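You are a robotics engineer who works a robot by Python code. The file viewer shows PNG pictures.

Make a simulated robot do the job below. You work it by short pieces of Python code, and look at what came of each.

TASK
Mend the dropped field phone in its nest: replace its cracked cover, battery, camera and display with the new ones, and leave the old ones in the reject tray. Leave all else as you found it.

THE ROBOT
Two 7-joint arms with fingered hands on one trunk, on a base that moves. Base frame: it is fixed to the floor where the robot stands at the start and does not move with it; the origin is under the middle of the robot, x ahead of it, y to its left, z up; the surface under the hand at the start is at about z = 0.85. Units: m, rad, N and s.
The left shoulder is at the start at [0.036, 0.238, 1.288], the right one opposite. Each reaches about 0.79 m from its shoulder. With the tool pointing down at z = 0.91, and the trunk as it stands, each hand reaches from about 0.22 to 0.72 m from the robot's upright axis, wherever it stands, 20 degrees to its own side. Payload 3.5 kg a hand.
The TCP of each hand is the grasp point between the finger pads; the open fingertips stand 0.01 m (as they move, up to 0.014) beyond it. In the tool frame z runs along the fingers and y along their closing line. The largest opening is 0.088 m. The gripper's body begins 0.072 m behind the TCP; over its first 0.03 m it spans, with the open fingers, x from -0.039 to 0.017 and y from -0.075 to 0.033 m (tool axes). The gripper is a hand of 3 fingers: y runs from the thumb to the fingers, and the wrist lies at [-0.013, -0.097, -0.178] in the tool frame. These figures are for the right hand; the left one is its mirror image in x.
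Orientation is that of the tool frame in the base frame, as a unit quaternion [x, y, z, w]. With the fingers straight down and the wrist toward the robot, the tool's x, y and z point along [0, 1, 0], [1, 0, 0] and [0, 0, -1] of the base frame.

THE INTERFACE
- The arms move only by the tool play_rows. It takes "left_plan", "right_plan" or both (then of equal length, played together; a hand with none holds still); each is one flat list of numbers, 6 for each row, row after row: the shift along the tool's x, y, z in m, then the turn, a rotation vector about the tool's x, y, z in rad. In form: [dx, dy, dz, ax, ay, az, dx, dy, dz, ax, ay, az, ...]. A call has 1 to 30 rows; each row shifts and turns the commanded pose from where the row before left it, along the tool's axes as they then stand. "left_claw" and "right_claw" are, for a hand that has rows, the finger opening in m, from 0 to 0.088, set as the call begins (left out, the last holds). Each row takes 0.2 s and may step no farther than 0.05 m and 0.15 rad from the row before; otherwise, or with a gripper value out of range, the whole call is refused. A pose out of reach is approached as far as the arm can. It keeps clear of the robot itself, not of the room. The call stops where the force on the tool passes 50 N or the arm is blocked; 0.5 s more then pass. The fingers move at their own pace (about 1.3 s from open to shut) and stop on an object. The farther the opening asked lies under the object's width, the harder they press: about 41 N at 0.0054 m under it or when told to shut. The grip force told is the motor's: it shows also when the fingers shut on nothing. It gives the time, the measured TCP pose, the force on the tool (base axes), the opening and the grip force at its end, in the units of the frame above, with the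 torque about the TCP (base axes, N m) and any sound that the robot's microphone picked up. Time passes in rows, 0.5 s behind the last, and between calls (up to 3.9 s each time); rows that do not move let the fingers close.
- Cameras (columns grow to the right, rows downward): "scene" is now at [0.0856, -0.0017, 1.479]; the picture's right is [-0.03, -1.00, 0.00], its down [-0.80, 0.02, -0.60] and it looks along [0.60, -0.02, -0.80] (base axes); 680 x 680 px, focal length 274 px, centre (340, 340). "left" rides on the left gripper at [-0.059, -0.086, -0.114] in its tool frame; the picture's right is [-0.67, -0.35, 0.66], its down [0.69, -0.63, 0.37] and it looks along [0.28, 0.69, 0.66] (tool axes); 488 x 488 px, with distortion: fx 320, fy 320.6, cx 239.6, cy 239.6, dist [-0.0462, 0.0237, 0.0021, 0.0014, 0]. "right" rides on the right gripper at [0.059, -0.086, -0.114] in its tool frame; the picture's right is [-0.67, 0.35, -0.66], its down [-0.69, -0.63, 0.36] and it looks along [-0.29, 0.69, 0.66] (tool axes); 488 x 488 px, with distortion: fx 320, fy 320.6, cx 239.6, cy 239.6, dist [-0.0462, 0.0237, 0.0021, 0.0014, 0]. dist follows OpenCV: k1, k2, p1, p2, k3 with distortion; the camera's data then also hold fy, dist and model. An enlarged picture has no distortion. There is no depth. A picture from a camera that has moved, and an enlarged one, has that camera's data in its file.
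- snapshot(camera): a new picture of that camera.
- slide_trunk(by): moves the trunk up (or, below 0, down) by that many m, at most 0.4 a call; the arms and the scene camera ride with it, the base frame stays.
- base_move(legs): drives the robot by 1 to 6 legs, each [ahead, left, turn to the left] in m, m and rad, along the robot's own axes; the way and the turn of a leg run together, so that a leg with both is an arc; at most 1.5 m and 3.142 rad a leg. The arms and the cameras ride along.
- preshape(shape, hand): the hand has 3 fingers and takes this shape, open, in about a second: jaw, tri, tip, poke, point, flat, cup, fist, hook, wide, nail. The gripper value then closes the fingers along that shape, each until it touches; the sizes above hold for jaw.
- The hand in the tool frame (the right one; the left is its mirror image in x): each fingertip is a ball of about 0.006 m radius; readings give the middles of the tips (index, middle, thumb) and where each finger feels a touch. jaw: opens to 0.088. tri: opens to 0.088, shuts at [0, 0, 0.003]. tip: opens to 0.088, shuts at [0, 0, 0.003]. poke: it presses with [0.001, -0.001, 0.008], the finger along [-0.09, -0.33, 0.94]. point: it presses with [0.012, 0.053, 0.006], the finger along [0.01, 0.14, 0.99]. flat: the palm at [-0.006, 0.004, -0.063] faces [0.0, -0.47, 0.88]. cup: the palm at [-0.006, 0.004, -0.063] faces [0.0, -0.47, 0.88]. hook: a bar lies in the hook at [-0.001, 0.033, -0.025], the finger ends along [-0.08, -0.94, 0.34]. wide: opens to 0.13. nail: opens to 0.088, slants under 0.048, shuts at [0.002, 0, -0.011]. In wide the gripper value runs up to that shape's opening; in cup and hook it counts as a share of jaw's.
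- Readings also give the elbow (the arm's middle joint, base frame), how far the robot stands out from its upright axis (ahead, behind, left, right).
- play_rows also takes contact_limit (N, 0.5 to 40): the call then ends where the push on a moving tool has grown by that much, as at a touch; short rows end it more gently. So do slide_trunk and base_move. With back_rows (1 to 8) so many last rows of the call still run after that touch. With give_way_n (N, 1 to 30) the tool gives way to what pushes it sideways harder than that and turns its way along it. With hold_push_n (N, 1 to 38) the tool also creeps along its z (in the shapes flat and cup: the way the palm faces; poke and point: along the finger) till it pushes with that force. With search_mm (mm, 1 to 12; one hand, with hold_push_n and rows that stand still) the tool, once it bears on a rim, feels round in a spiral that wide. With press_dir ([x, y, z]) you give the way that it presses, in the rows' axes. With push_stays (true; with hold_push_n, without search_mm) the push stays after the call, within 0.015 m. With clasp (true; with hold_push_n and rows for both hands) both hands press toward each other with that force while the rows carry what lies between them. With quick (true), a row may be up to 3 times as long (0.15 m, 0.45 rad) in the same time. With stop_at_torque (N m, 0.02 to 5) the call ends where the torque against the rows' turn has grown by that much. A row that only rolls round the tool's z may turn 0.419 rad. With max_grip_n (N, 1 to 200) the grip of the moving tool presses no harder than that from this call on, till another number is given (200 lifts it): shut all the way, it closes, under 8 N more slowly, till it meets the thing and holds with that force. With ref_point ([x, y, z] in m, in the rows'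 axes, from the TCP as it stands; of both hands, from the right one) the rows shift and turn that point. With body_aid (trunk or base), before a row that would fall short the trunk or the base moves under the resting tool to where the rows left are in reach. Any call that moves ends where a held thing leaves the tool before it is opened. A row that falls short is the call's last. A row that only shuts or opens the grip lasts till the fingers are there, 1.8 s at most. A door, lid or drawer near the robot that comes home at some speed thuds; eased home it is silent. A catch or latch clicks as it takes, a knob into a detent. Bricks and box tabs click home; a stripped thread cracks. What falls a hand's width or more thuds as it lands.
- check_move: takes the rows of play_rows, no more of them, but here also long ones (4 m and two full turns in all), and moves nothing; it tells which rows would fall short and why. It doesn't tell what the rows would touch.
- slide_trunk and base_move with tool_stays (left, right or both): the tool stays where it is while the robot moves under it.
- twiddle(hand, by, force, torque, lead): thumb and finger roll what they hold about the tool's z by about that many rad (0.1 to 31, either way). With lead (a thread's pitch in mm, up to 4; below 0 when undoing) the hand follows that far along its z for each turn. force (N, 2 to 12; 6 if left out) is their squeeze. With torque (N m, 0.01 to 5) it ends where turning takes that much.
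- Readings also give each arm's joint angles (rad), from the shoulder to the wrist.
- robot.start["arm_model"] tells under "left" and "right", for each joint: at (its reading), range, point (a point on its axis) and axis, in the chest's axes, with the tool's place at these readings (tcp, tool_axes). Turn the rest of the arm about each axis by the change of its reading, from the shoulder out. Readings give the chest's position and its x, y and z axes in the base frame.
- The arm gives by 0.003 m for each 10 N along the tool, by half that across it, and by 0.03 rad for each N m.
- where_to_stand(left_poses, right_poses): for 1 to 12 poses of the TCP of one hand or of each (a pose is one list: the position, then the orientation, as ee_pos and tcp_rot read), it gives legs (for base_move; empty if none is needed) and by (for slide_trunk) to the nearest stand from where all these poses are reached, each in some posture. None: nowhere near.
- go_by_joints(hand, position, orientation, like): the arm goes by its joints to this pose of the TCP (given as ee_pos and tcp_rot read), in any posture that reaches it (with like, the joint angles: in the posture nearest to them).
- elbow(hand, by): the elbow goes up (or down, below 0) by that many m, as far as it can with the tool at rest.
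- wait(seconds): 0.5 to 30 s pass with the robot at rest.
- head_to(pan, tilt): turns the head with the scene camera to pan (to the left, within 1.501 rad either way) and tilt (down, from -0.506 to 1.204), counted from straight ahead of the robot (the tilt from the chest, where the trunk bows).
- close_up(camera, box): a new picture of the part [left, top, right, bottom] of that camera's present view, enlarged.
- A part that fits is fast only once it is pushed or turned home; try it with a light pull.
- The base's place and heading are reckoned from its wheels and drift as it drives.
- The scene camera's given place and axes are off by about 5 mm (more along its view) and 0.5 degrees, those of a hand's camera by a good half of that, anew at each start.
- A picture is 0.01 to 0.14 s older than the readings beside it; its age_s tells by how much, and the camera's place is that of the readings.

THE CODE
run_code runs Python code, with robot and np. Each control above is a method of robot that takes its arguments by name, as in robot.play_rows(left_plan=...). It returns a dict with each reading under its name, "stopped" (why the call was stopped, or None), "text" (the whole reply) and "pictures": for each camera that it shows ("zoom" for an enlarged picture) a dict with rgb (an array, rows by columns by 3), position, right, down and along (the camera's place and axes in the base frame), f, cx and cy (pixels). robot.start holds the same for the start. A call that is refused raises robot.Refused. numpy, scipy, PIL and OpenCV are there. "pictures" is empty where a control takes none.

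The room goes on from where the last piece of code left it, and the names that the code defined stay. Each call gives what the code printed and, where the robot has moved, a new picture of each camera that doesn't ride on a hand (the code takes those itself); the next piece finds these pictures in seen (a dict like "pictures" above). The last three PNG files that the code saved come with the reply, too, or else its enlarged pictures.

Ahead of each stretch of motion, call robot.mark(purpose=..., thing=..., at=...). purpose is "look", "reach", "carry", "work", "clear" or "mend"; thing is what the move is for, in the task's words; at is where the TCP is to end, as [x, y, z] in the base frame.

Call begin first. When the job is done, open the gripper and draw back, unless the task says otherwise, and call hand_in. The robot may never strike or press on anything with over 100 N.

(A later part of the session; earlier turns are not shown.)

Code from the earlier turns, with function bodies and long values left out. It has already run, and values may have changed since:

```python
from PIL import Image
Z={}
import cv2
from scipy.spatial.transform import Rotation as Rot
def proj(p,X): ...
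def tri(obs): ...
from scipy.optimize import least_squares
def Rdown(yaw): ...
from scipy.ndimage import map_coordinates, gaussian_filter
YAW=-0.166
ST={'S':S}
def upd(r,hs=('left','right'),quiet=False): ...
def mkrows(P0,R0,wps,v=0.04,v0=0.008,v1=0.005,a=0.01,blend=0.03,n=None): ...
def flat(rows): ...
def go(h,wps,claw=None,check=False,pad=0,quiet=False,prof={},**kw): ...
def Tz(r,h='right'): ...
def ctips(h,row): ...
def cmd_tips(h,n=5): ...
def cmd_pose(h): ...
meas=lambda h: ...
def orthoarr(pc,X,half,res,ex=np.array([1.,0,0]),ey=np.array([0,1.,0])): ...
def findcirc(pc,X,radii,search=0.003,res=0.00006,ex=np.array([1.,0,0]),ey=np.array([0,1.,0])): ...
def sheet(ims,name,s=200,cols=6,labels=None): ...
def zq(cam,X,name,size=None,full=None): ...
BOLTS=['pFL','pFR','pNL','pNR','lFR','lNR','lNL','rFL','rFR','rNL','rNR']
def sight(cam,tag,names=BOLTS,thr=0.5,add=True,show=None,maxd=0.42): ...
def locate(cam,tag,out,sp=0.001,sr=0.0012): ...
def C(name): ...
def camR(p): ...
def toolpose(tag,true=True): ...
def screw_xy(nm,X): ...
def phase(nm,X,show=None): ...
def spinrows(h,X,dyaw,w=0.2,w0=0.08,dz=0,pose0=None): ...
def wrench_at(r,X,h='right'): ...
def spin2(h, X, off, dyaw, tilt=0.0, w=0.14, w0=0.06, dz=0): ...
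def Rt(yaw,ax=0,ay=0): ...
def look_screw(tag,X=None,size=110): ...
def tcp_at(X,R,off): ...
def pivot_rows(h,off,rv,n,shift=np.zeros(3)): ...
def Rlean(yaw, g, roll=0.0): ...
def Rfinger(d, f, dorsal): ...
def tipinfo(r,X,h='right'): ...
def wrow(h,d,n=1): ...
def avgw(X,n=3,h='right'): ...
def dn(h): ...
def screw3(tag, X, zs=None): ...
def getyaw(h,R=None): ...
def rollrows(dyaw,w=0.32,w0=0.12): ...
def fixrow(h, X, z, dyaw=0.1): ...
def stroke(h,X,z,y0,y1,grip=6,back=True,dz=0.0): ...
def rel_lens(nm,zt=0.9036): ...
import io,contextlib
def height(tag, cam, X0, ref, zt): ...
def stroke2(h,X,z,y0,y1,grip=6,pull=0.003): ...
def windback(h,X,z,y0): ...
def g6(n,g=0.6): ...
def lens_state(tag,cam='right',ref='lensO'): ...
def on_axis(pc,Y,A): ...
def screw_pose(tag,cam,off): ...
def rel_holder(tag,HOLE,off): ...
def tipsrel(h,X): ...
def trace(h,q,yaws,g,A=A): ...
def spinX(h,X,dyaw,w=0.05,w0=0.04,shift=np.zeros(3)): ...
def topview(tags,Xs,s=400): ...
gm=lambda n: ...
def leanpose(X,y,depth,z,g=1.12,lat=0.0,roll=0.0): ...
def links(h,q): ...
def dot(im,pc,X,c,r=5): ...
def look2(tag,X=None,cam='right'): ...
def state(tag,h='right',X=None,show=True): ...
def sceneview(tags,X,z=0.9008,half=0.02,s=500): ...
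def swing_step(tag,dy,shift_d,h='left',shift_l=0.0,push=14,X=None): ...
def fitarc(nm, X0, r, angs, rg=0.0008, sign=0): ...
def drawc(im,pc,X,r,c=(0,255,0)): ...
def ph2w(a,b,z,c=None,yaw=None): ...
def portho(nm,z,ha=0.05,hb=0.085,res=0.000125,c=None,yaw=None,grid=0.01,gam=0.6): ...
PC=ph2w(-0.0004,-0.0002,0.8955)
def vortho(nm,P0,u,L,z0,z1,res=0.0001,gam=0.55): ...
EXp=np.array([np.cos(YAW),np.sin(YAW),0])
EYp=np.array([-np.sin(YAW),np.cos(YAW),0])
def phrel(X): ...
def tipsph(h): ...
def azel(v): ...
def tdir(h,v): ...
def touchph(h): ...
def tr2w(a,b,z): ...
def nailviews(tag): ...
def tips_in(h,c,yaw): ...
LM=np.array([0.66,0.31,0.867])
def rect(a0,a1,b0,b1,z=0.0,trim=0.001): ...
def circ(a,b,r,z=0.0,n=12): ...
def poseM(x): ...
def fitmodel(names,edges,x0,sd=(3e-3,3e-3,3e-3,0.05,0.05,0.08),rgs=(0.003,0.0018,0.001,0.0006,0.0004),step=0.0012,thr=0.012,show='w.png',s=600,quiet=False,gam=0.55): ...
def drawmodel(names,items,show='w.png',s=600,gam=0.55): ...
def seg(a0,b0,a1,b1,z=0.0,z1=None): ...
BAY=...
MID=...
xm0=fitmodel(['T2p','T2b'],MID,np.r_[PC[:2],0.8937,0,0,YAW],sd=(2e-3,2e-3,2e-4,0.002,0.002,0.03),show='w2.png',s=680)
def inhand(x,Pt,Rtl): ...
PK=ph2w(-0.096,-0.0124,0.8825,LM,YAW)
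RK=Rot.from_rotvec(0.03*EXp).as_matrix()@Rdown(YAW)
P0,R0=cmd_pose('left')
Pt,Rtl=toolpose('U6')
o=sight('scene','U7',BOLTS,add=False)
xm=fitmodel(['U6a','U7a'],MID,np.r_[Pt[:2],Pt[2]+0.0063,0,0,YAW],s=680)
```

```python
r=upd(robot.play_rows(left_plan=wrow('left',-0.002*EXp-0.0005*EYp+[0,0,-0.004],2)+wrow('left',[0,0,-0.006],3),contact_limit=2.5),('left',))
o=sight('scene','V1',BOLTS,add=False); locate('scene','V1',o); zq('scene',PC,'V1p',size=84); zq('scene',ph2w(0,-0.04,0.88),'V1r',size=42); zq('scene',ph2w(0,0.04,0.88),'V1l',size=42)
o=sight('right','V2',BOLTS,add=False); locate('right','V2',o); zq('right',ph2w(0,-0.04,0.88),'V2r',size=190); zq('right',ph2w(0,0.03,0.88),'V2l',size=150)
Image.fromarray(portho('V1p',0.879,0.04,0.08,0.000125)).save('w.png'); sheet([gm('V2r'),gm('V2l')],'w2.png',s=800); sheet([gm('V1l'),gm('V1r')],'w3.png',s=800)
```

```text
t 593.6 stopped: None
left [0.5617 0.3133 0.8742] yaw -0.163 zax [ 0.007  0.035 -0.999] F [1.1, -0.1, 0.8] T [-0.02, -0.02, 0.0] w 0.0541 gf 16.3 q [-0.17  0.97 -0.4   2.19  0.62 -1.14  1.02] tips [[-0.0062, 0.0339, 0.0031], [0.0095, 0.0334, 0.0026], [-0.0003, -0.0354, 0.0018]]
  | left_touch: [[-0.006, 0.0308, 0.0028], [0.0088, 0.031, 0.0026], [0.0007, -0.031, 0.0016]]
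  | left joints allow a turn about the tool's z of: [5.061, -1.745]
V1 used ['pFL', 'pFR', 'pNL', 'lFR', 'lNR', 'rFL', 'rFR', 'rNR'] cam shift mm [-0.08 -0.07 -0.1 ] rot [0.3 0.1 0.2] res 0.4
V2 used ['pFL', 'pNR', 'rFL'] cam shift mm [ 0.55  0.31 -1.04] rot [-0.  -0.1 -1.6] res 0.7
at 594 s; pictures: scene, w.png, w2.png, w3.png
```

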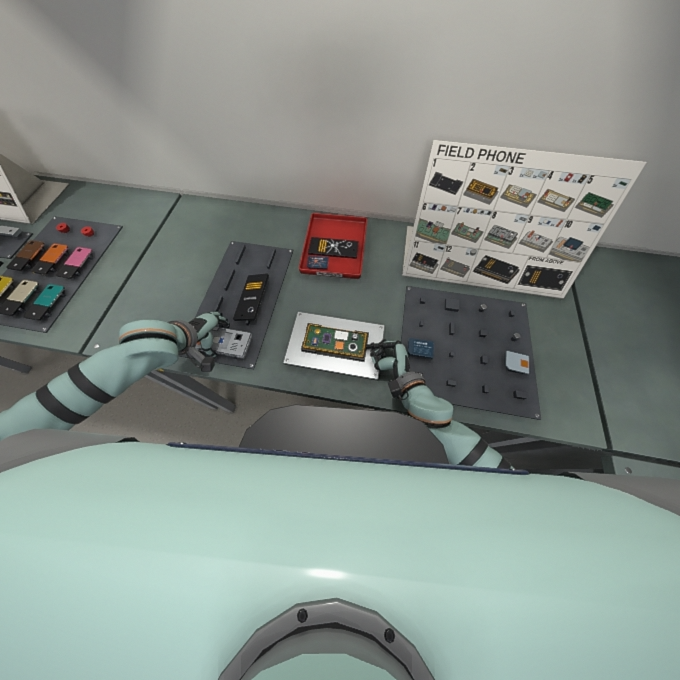

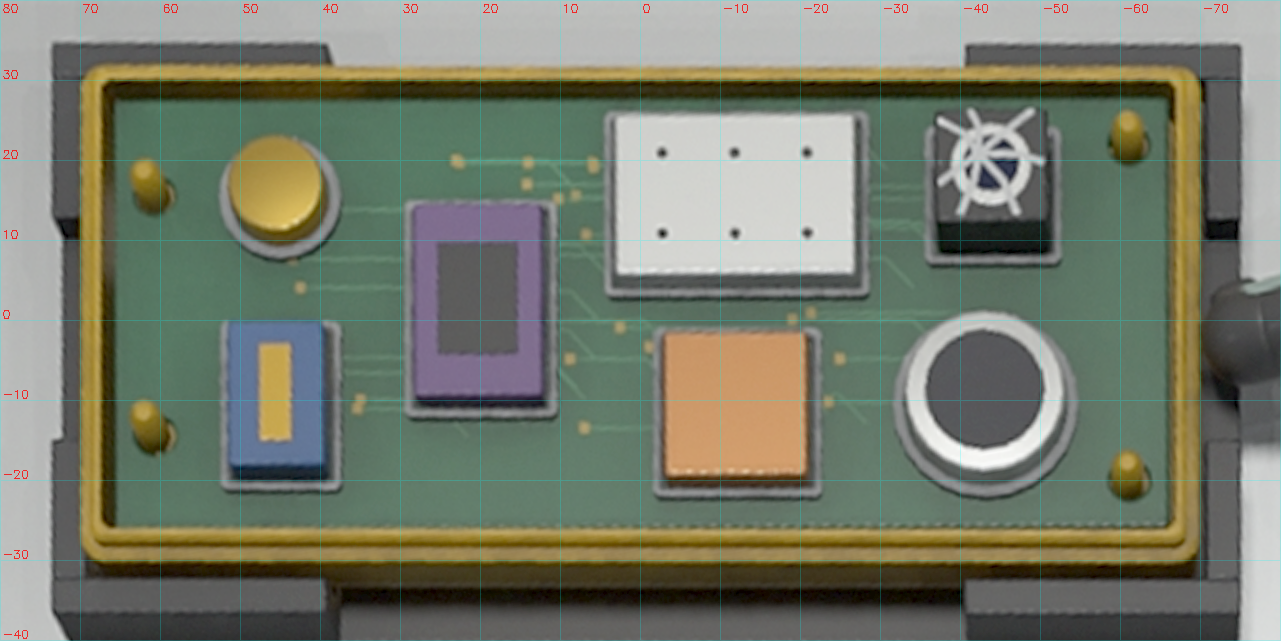

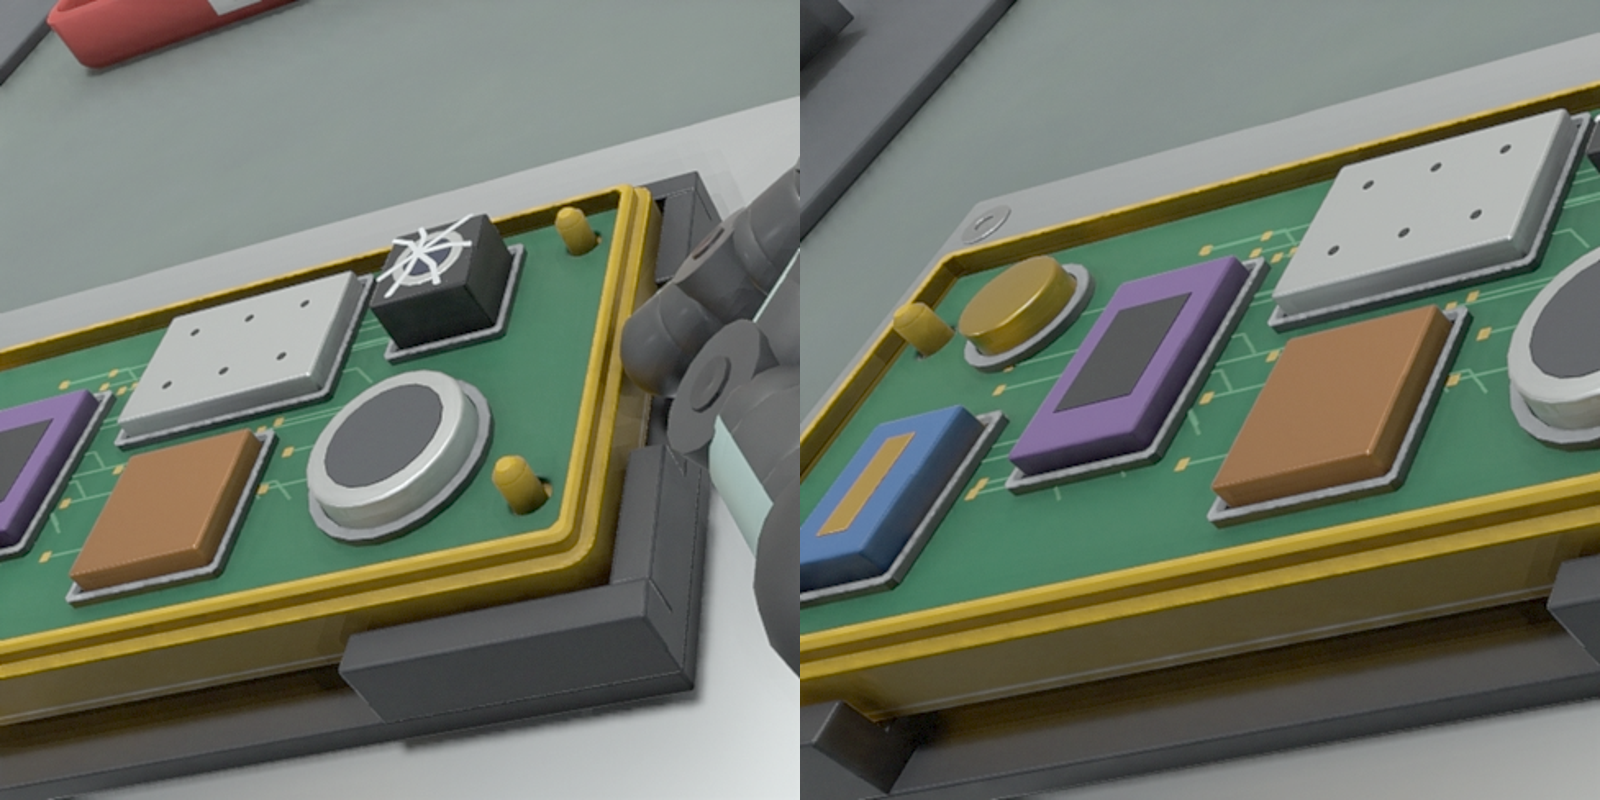

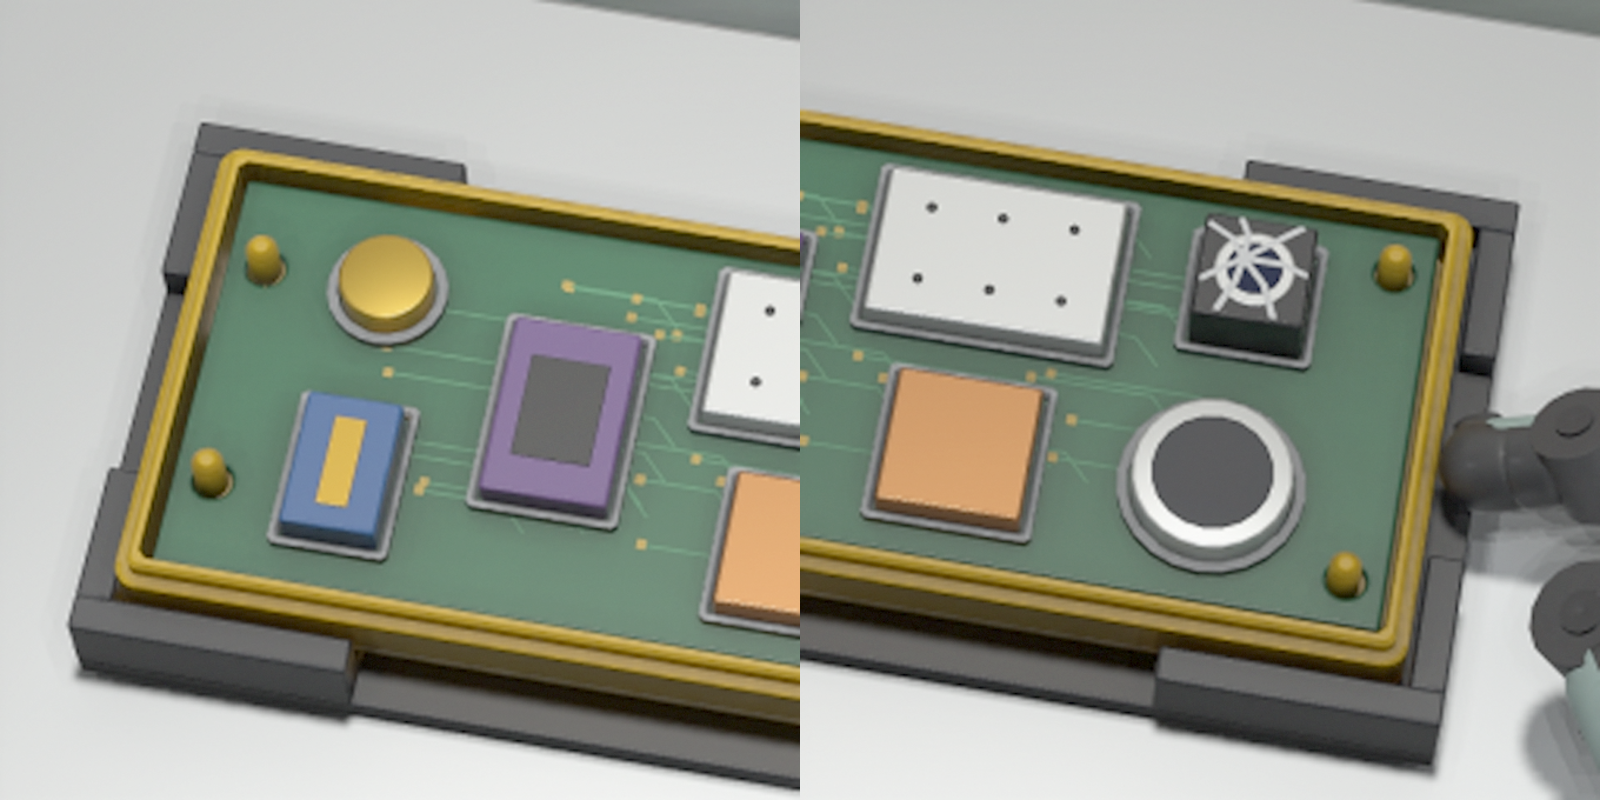

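```python
o=sight('left','V3',BOLTS,add=False); locate('left','V3',o); Pt,Rtl=toolpose('V3'); zq('left',Pt+[-0.01,-0.035,0.005],'V3a',size=240); zq('scene',PK,'V3b',size=100)
xm=fitmodel(['V3a','V3b'],MID,np.r_[Pt[:2],Pt[2]+0.0063,0,0,YAW],show=None); print('off',ph2w(*(xm[:2]-PK[:2]),0,[0,0],-YAW),Pt)
ims=[]
for i,(u,v) in enumerate([(483,190),(520,193),(557,198),(598,202)]):
    p=robot.close_up(camera='scene',box=[u-22.,v-24.,u+22.,v+20.])['pictures']['zoom']; ims.append((255*(p['rgb']/255.)**0.7).astype(np.uint8))
Image.fromarray(np.vstack([np.hstack(ims[:2]),np.hstack(ims[2:])])).save('w.png')
```

```text
V3 used ['lNL'] cam shift mm [0.54 0.3  0.57] rot [ 0.1 -0.1  0.1] res 0.1
fit [0.5618 0.3132 0.8807] tilt [ 0.005 -0.004] yaw -0.1747 sd [0.13 0.06 0.18] [0.003 0.004 0.002] inl 268/307/556
off [-0.0014 -0.0007  0.    ] [0.5616 0.3136 0.8746]
at 594 s; pictures: w.png
```

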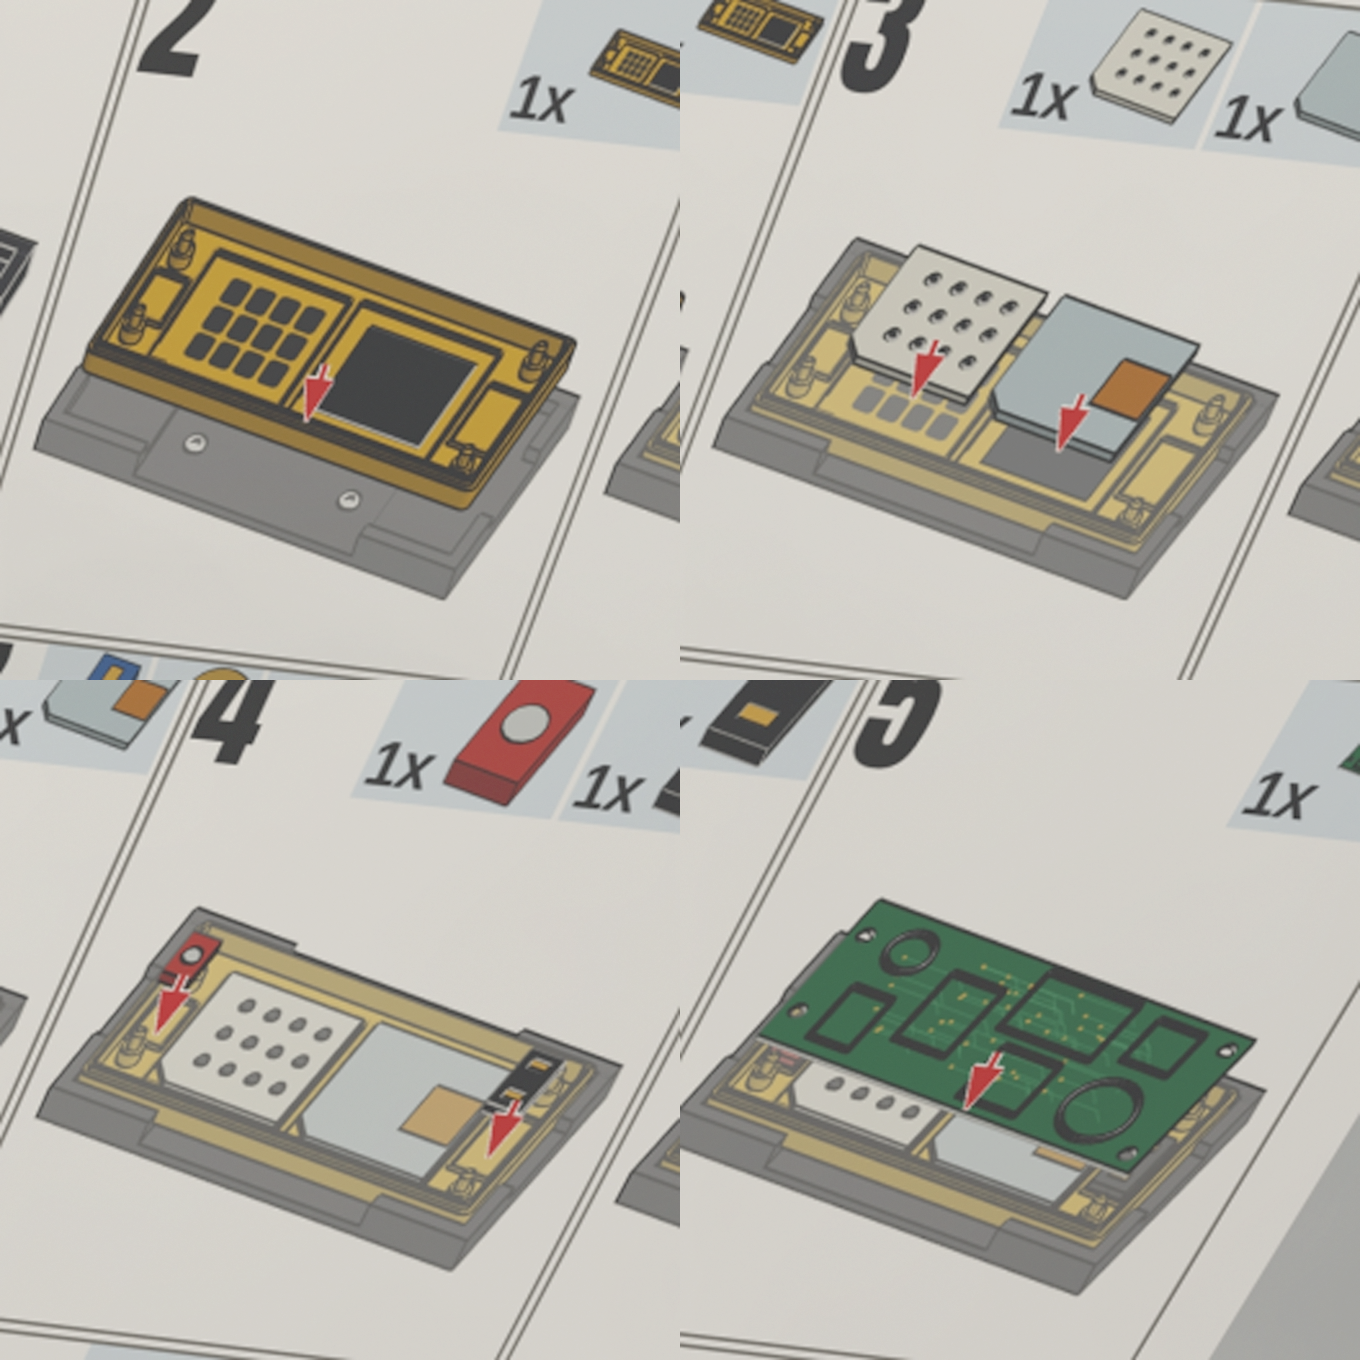

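```python
def fit_at(names,edges,z,label,a=0,b=0,sd=(1.5e-3,1.5e-3,3e-3,0.002,0.002,0.003),rgs=(0.0015,0.001,0.0006,0.0004),yaw=None):
    x=fitmodel(names,edges,np.r_[ph2w(a,b,z),0,0,YAW if yaw is None else yaw],sd=sd,rgs=rgs,step=0.0008,show=None,quiet=True); print(label,phrel(x[:3]).round(4)); return (edges,x,(255,0,0))
NM=['V1r','V2r']; items=[]
items.append(fit_at(NM,rect(-7,7,-7,7),0.8855,'camera top',0.0150,-0.0440))
items.append(fit_at(NM,circ(0,0,7.4),0.8805,'speaker disc',-0.0093,-0.0430))
items.append(fit_at(NM,rect(-9,9,-9,9),0.8795,'orange top',-0.0105,-0.0118))
items.append(fit_at(NM,sum([circ(a,b,0.6,n=6) for a in(-5,5) for b in (-9,0,9)],[]),0.880,'shield top',0.0152,-0.0117))
items.append(fit_at(NM,seg(-27.5,-65,-27.5,-10)+seg(-26,-66.8,26,-66.8)+seg(27.5,-65,27.5,-10),0.880,'lip inner'))
drawmodel(NM,items,'w.png',800)
zq('right',ph2w(0.012,-0.044,0.880),'V4',size=82); zq('right',ph2w(-0.015,-0.055,0.878),'V5',size=82); sheet([gm('V4'),gm('V5')],'w2.png',s=800)
Image.fromarray(np.hstack([vortho('V4',ph2w(0.008,-0.030,0),-EYp,0.03,0.870,0.890,res=0.00005),vortho('V4',ph2w(0.0,-0.051,0),EXp,0.03,0.870,0.890,res=0.00005)])).save('w3.png')
```

```text
camera top [ 0.0165 -0.044   0.8866]
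speaker disc [-0.0099 -0.0432  0.8816]
orange top [-0.0104 -0.0116  0.8787]
shield top [ 0.0168 -0.0117  0.877 ]
lip inner [-0.0002 -0.0003  0.8798]
at 594 s; pictures: w.png, w2.png, w3.png
```

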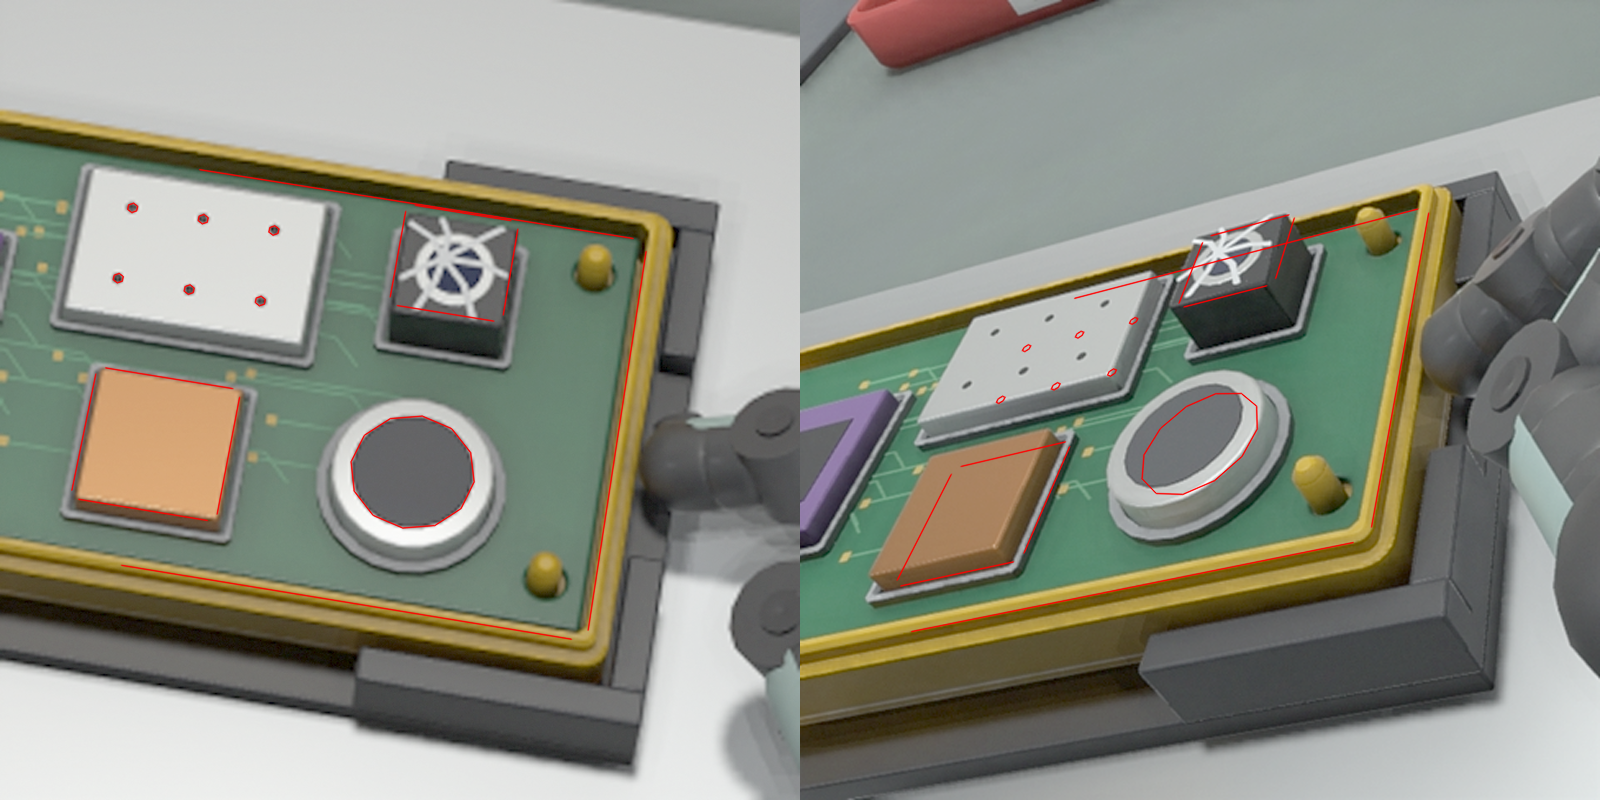

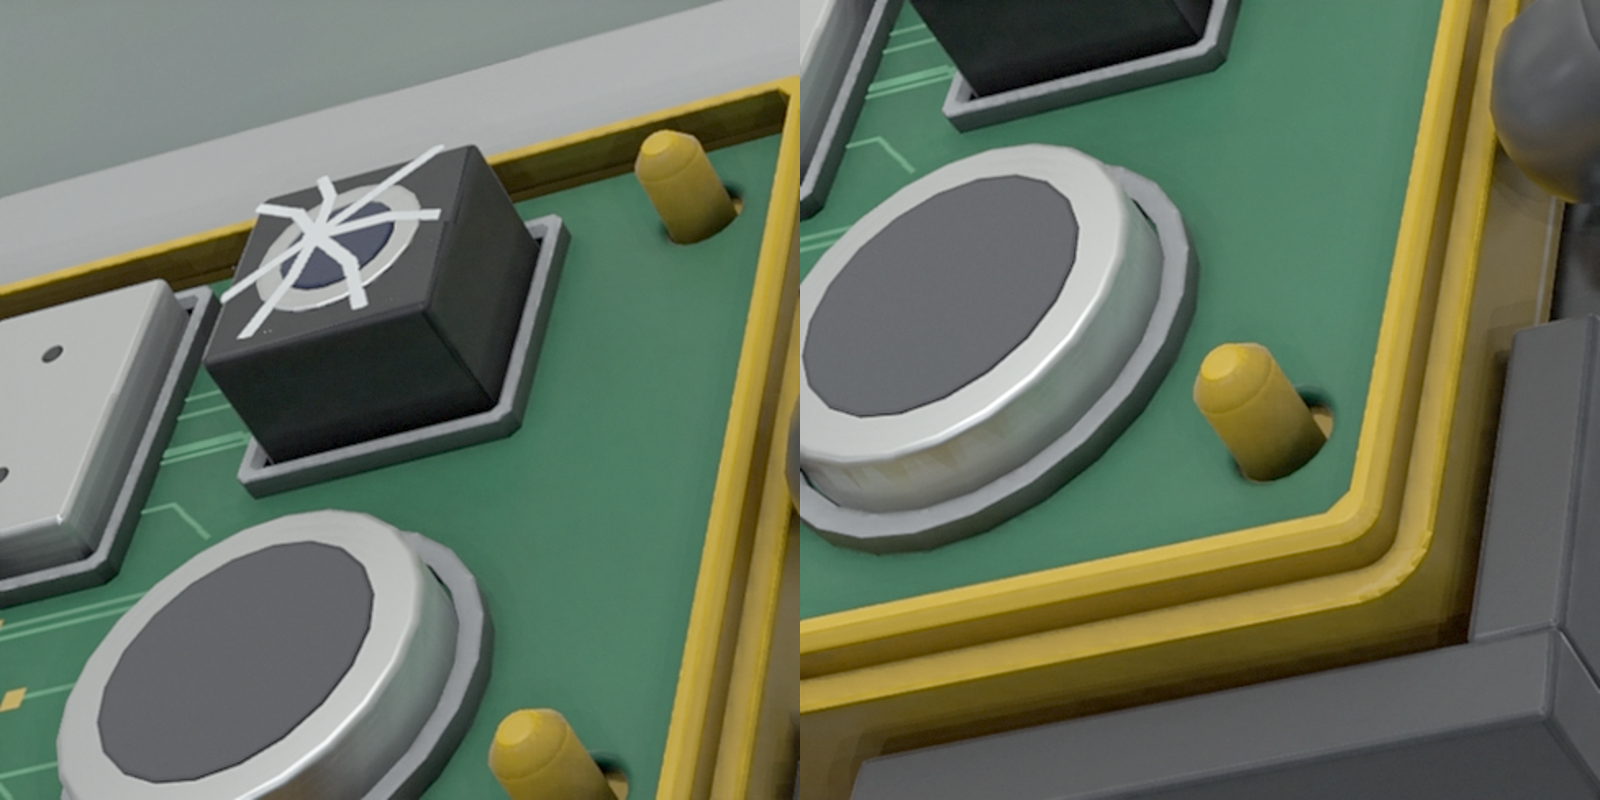

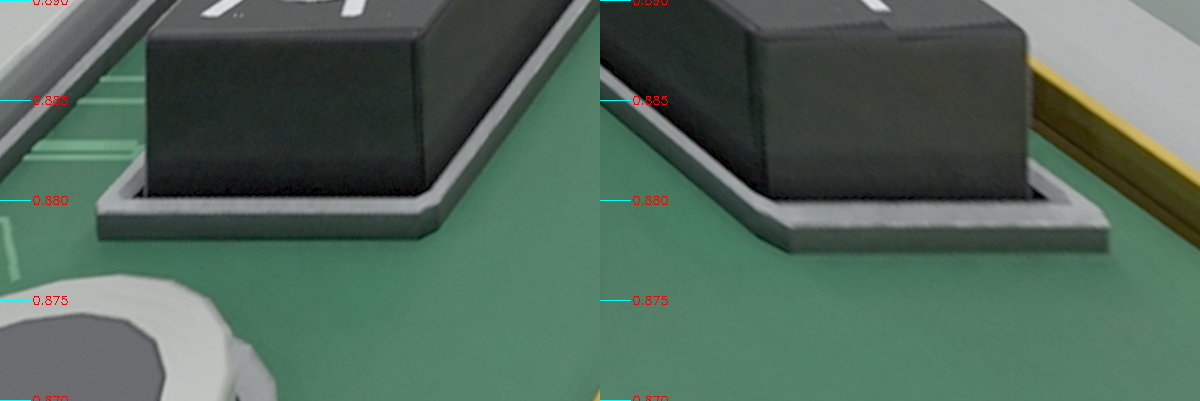

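```python
def tri2(items):
    ob=[]
    for n,(u,v),s in items:
        k=Z[n]['rgb'].shape[0]/s; ob.append((C(n),(u+0.5)*k-0.5,(v+0.5)*k-0.5))
    return tri(ob)
for lab,p,q in [('shield',(132,207),(195,332)),('shield',(261,300),(281,356)),('pad',(271,420),(288,452)),('pad',(253,457),(263,489)),('pinF',(595,255),(570,213)),('pinN',(545,563),(510,462)),('camNR',(503,322),(464,283)),('camNL',(390,304),(371,305)),('speaker',(412,471),(384,437)),('orangeNR',(220,521),(197,553)),('lipNR',(583,628),(560,527)),('lipFR',(645,222),(622,192))]:
    t=tri2([('V1r',p,800),('V2r',q,800)]); print(lab,phrel(t[0]).round(4),np.round(t[1],4))
```

```text
shield [ 0.0185 -0.0033  0.8837] [0. 0.]
shield [ 0.0086 -0.0212  0.8837] [0.1 0.1]
pad [-0.0053 -0.025   0.8796] [0. 0.]
pad [-0.0107 -0.0237  0.8798] [0.1 0.1]
pinF [ 0.022  -0.0611  0.8844] [0.3 0.3]
pinN [-0.02   -0.061   0.8845] [0.3 0.3]
camNR [ 0.0085 -0.0509  0.8882] [0.4 0.4]
camNL [ 0.0088 -0.0372  0.8879] [0.1 0.1]
speaker [-0.0112 -0.0432  0.8843] [0.2 0.2]
orangeNR [-0.0214 -0.0213  0.8831] [0.3 0.3]
lipNR [-0.0263 -0.0665  0.8807] [0.2 0.2]
lipFR [ 0.0293 -0.0663  0.8806] [0.1 0.1]
at 594 s; pictures: none, as the robot has not moved
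```

```python
CAMC=ph2w(0.0155,-0.0440,0.8881); YC=YAW-np.pi/2
robot.mark(purpose='clear',thing='midframe, set aside on the left mat',at=[float(PK[0]),float(PK[1]),0.92])
P0,R0=cmd_pose('left'); PHv=ph2w(0.014,-0.045,0.922)
rows=np.vstack([np.zeros((2,6)),mkrows(P0,R0,[(P0+[0,0,0.045],R0),(np.array([0.57,0.15,0.945]),Rdown(-1.0)),(PHv,Rdown(YC))],v0=0.005,blend=0.02)])
print(len(rows),robot.check_move(left_plan=flat(rows))['text'])
r=upd(robot.play_rows(left_plan=flat(rows),left_claw=0.076),('left',))
robot.mark(purpose='reach',thing='cracked camera',at=[float(x) for x in ph2w(0.014,-0.045,0.889)])
upd(robot.preshape(shape='tip',hand='left'),('left',),True)
r=upd(robot.play_rows(left_plan=[0.]*12+wrow('left',[0,0,-0.020],4),left_claw=0.018,max_grip_n=6),('left',))
o=sight('left','W2',BOLTS,add=True); locate('left','W2',o); print([(x[1],x[4].round(1)) for x in o],phrel(toolpose('W2')[0]),tipsph('left'))
zq('left',CAMC,'W2a',size=150); zq('right',CAMC+[0,0,0.004],'W2b',size=130); zq('scene',PK,'W2c',size=100); sheet([gm('W2a'),gm('W2b'),gm('W2c')],'w.png',s=600)
```

```text
20 every row is in reach
left fingertips at the last pose, as now bent (base frame): [[0.557, -0.038, 0.919], [0.572, -0.041, 0.919], [0.575, 0.029, 0.92]]
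t 599.5 stopped: None
left [ 0.5705 -0.0057  0.9227] yaw -1.735 zax [-0.002 -0.002 -1.   ] F [0.3, -0.8, -0.3] T [-0.01, -0.03, -0.01] w 0.0759 gf 0.1 q [ 0.76  0.52 -1.    1.77  1.58 -1.3  -0.19] tips [[-0.0058, 0.0441, 0.0036], [0.0093, 0.0443, 0.0028], [0.001, -0.0447, 0.0025]]
  | left joints allow a turn about the tool's z of: [4.014, -1.92]
t 603.2 stopped: None
left [ 0.57   -0.0057  0.9014] yaw -1.735 zax [-0.004 -0.002 -1.   ] F [1.0, 0.2, -0.5] T [0.01, 0.02, -0.06] w 0.0159 gf 0.1 q [ 0.73  0.5  -1.01  1.72  1.56 -1.26 -0.25] tips [[0.0003, 0.0151, 0.0039], [0.008, -0.0027, -0.0401], [-0.0003, -0.0155, 0.0036]]
  | left joints allow a turn about the tool's z of: [3.84, -1.92]
W2 used ['pNR', 'rFL', 'rNL'] cam shift mm [ 1.6   0.72 -0.  ] rot [-0.5 -0.1 -0.5] res 0.5
[('pNR', array([-1.7, -0.7])), ('rFL', array([-1.7, -1.1])), ('rNL', array([-1.7, -0.7]))] [ 0.0147 -0.0449  0.9027] [[ 0.0156 -0.06    0.8975]
 [ 0.0234 -0.0421  0.9415]
 [ 0.0149 -0.0294  0.8978]]
at 603 s; pictures: scene, w.png
```

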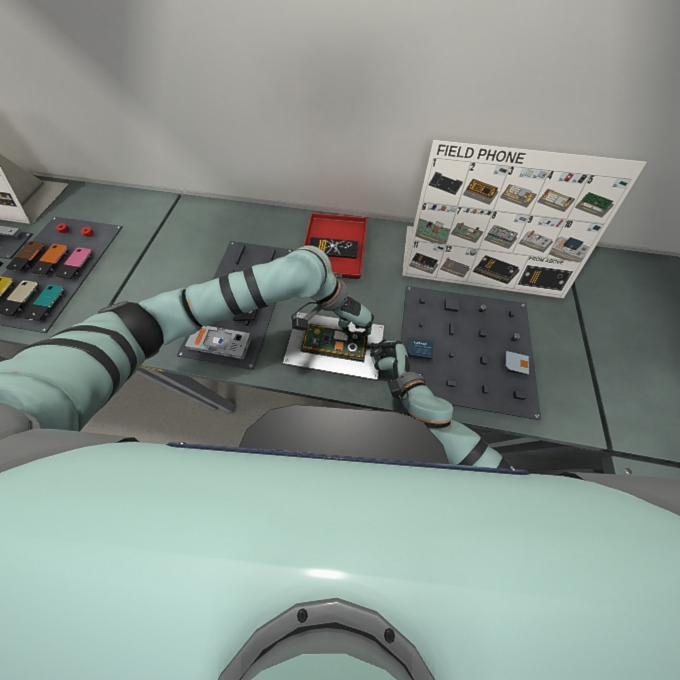

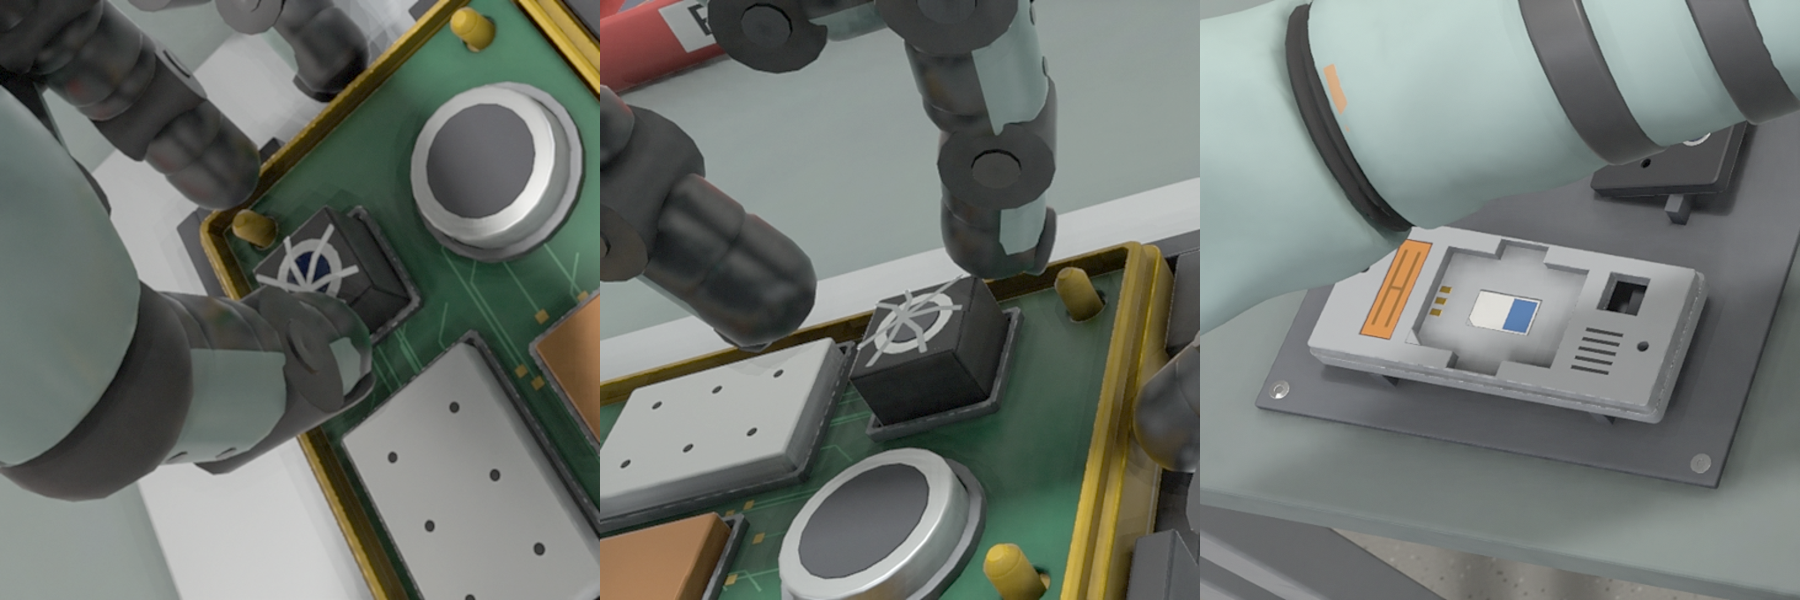

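```python
def wedge(N=30):
    robot.mark(purpose='work',thing='front shell of the phone, to hold it down',at=[float(x) for x in ph2w(-0.003,-0.077,0.875)])
    P0,R0=cmd_pose('right'); P1=ph2w(-0.003,-0.0785,0.8752)
    return upd(robot.play_rows(right_plan=wrow('right',P1-P0+0.003*EYp,1)+wrow('right',0.009*EYp,2)+wrow('right',0.002*EYp+[0,0,-0.0035],2)+[0.]*12,hold_push_n=N,press_dir=tdir('right',EYp+[0,0,-0.1]),push_stays=True),('right',))
def unwedge_rows(n=3):
    P0,R0=cmd_pose('right'); return np.array(wrow('right',ph2w(-0.003,-0.080,0.8765)-P0,n)).reshape(-1,6)
def truepose(h,tag,add=False):
    with contextlib.redirect_stdout(io.StringIO()): o=sight(h,tag,BOLTS,add=add); locate(h,tag,o)
    P,R=toolpose(tag); print(tag,h,len(o),'bolts; true TCP (phone frame)',phrel(P).round(4),'cmd',phrel(cmd_pose(h)[0]).round(4)); return P,R
wedge(30); print(touchph('right'))
Pt,Rtl=truepose('left','W3')
def tipstrue(h,P,R): return np.array([phrel(P+R@np.array(t)) for t in ST['S'][h+'_fingertips']]).round(4)
print(tipstrue('left',Pt,Rtl))
```

```text
t 605.1 stopped: None
right [ 0.5457 -0.0344  0.8759] yaw -0.513 zax [ 0.449  0.795 -0.407] F [-8.3, -31.2, 10.5] T [0.05, -0.05, -0.28] w 0.0001 gf 0.1 q [-0.2   0.41 -0.78  1.92 -0.7  -0.48  2.46] tips [[0.002, 0.0024, 0.0033], [-0.006, -0.0029, -0.0407], [0.0052, -0.003, -0.0341]]
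  | left_mean force: [0.02, -0.1, -0.12]
  | right_mean force: [-8.72, -32.34, 9.75]
  | right_touch: [[0.0041, 0.0053, 0.0085], -, -]
  | right joints allow a turn about the tool's z of: [1.571, -0.175]
[array([ 0.0042, -0.0701,  0.8762]), None, None]
W3 left 3 bolts; true TCP (phone frame) [ 0.0131 -0.0479  0.9039] cmd [ 0.014  -0.0449  0.902 ]
[[ 0.0134 -0.063   0.9   ]
 [ 0.0211 -0.0453  0.9441]
 [ 0.0128 -0.0324  0.9004]]
at 605 s; pictures: scene, 4404_zoom.png, 4405_zoom.png, 4406_zoom.png
```

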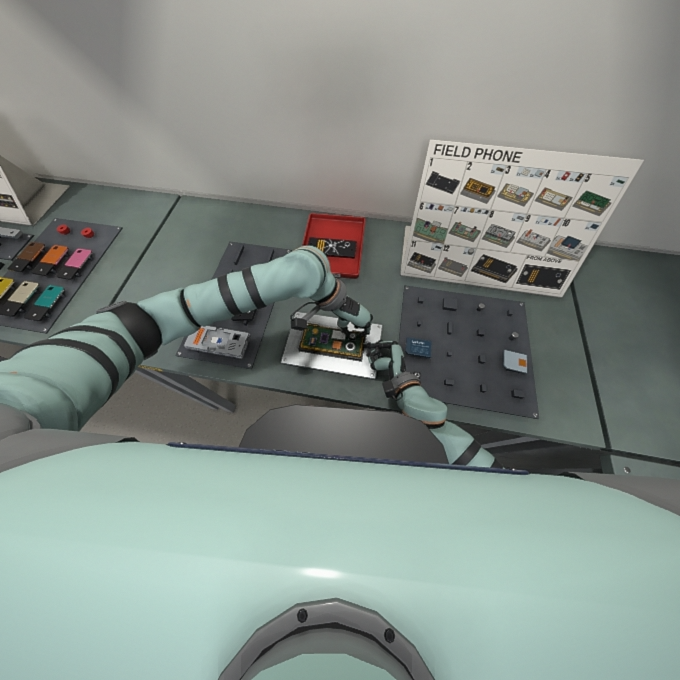

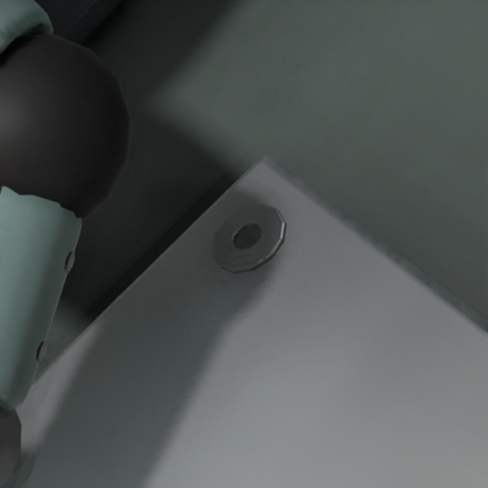

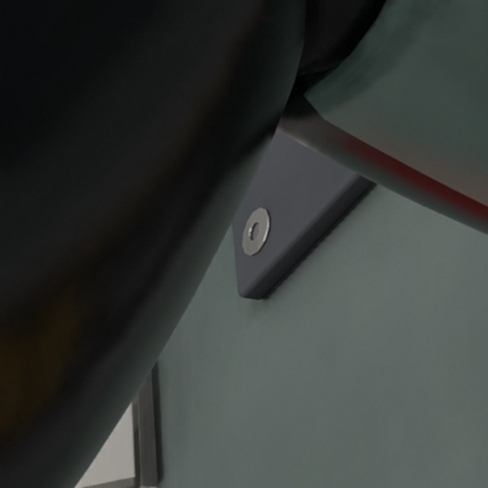

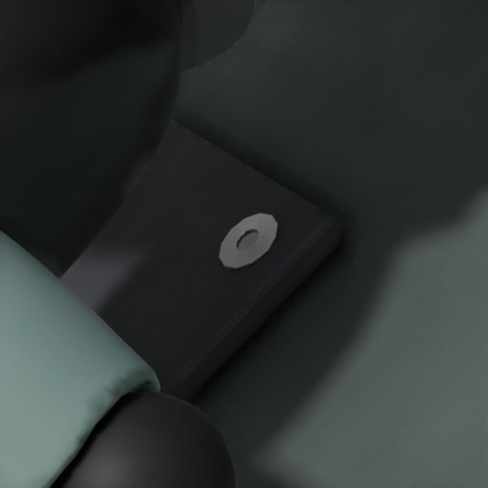

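```python
robot.mark(purpose='reach',thing='cracked camera',at=[float(x) for x in ph2w(0.014,-0.045,0.8895)])
r=upd(robot.play_rows(left_plan=wrow('left',0.002*EYp+0.0005*EXp+[0,0,-0.005],1)+wrow('left',[0,0,-0.011],4),contact_limit=3,left_claw=0.018),('left',))
print(tipsph('left'),touchph('left'))
r=upd(robot.play_rows(left_plan=wrow('left',0.0012*EYp,1)+[0.]*24,left_claw=0.0,max_grip_n=12,hold_push_n=7),('left',))
print(tipsph('left'),touchph('left'))
zq('left',CAMC,'W4a',size=130); zq('right',CAMC,'W4b',size=110); sheet([gm('W4a'),gm('W4b')],'w.png',s=600)
```

```text
t 606.8 stopped: stopped in row 5 (left hand): the force on the tool changed by as much as was asked; the commanded pose now lies on the row's line, as far along as the tool got
left [ 0.57   -0.0065  0.891 ] yaw -1.735 zax [-0.002  0.002 -1.   ] F [-1.6, 0.0, 0.7] T [-0.01, 0.03, 0.02] w 0.0174 gf 0.1 q [ 0.71  0.5  -1.01  1.7   1.55 -1.25 -0.28] tips [[0.0003, 0.0151, 0.0039], [0.008, -0.0027, -0.0401], [-0.0003, -0.0144, 0.0019]]
  | left_touch: [-, -, [-0.0022, -0.0163, 0.0068]]
  | right_touch: [[0.0034, 0.0028, 0.0079], -, -]
  | left joints allow a turn about the tool's z of: [3.84, -1.92]
  | stopped in row 5 (left hand): the force on the tool changed by as much as was asked; the commanded pose now lies on the row's line, as far along as the tool got
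[[ 0.0157 -0.0607  0.8871]
 [ 0.0235 -0.043   0.9311]
 [ 0.0151 -0.0313  0.8891]] [None, None, array([ 0.0131, -0.0293,  0.8842])]
t 608.3 stopped: None
left [ 0.5691 -0.0049  0.8894] yaw -1.735 zax [-0.002  0.    -1.   ] F [-1.1, -1.4, 4.7] T [-0.03, 0.0, 0.04] w 0.0101 gf 12.2 q [ 0.71  0.5  -1.01  1.7   1.55 -1.24 -0.3 ] tips [[-0.0013, 0.0081, 0.0035], [0.0066, -0.0032, -0.0462], [-0.0004, -0.0135, 0.0019]]
  | left_mean force: [-0.49, -2.41, 2.85]
  | left_touch: [[-0.0005, 0.0056, 0.0039], -, [0.0006, -0.0091, 0.0021]]
  | right_mean force: [-1.68, -29.5, 7.93]
  | right_touch: [[0.0029, 0.0031, 0.0084], -, -]
  | left joints allow a turn about the tool's z of: [3.84, -1.92]
[[ 0.0129 -0.0523  0.8859]
 [ 0.0209 -0.041   0.9356]
 [ 0.0138 -0.0307  0.8875]] [array([ 0.0137, -0.0498,  0.8855]), None, array([ 0.0148, -0.0351,  0.8873])]
at 608 s; pictures: scene, w.png
```

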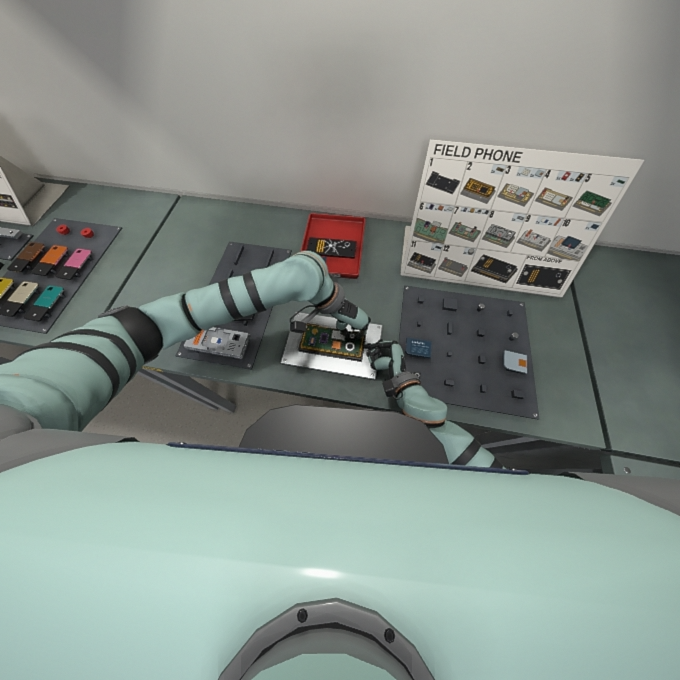

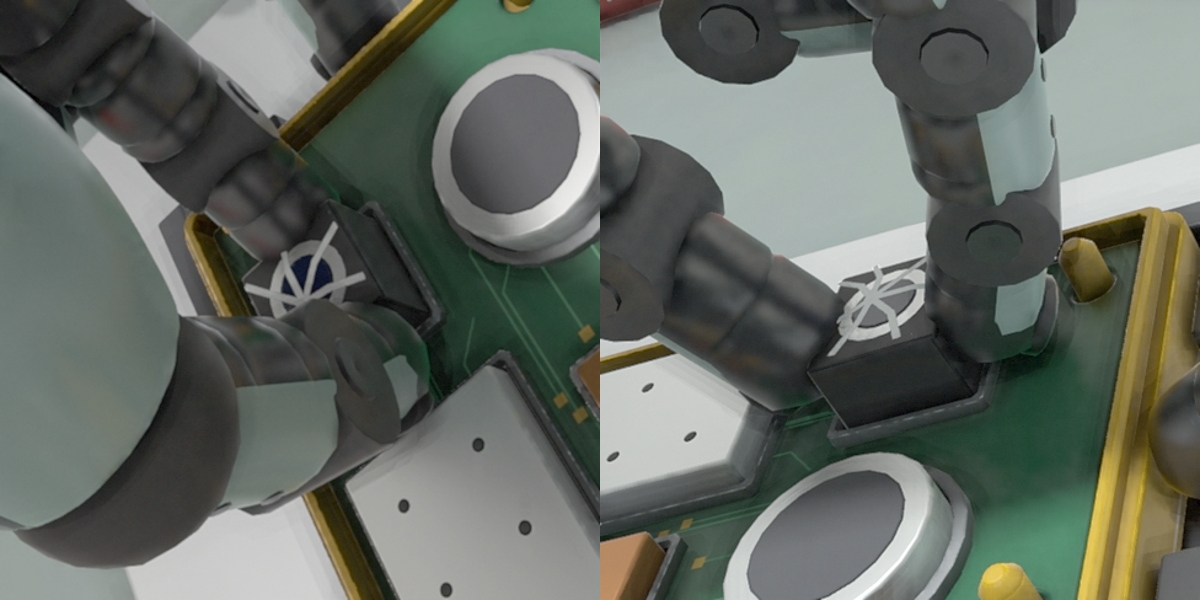

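```python
robot.mark(purpose='work',thing='cracked camera',at=[float(x) for x in ph2w(0.014,-0.044,0.895)])
r=upd(robot.play_rows(left_plan=wrow('left',-0.001*EYp,1)+[0.]*12,max_grip_n=28,hold_push_n=8),('left',),True)
print(tipsph('left'),r['left_mean force'],cmd_pose('left')[0][2])
def pullsteps(h,first,step,n):
    for k in range(n):
        r=upd(robot.play_rows(**{h+'_plan':wrow(h,[0,0,first if k==0 else step],2 if k==0 else 1)}),(h,),True)
        heard='heard' in r['text']; t=tipsph(h)
        print(k,'F',r[h+'_wrist_force'],'z',r[h+'_ee_pos'][2],'tips',t[0].tolist(),t[2].tolist(),[l for l in r['text'].split('\n') if 'heard' in l],r['stopped'])
        if heard or r['stopped']: break
    return r
r=pullsteps('left',0.0045,0.0012,6)
zq('left',CAMC,'W5a',size=170); zq('right',CAMC,'W5b',size=170); sheet([gm('W5a'),gm('W5b')],'w.png',s=700)
```

```text
[[ 0.0142 -0.0529  0.886 ]
 [ 0.0219 -0.0436  0.937 ]
 [ 0.0153 -0.034   0.8859]] [0.69, 0.06, 7.75] 0.885
0 F [-1.4, -5.0, -0.5] z 0.8896 tips [0.0149, -0.0525, 0.886] [0.0152, -0.0333, 0.8886] [] None
1 F [-1.2, -6.5, 1.5] z 0.8934 tips [0.0134, -0.0518, 0.8898] [0.0124, -0.0386, 0.8934] [] None
2 F [-0.6, -6.2, 4.2] z 0.8927 tips [0.0131, -0.0479, 0.8906] [0.014, -0.0395, 0.8927] [] None
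3 F [-0.5, -6.1, 2.8] z 0.8928 tips [0.0129, -0.0478, 0.8907] [0.0139, -0.0394, 0.8928] [] None
4 F [0.2, 1.2, 5.3] z 0.8971 tips [0.0132, -0.0519, 0.8946] [0.0142, -0.0411, 0.895] [] stopped in row 1 (left hand): the held thing left the tool; the commanded pose is now the measured one
at 614 s; pictures: scene, w.png
```

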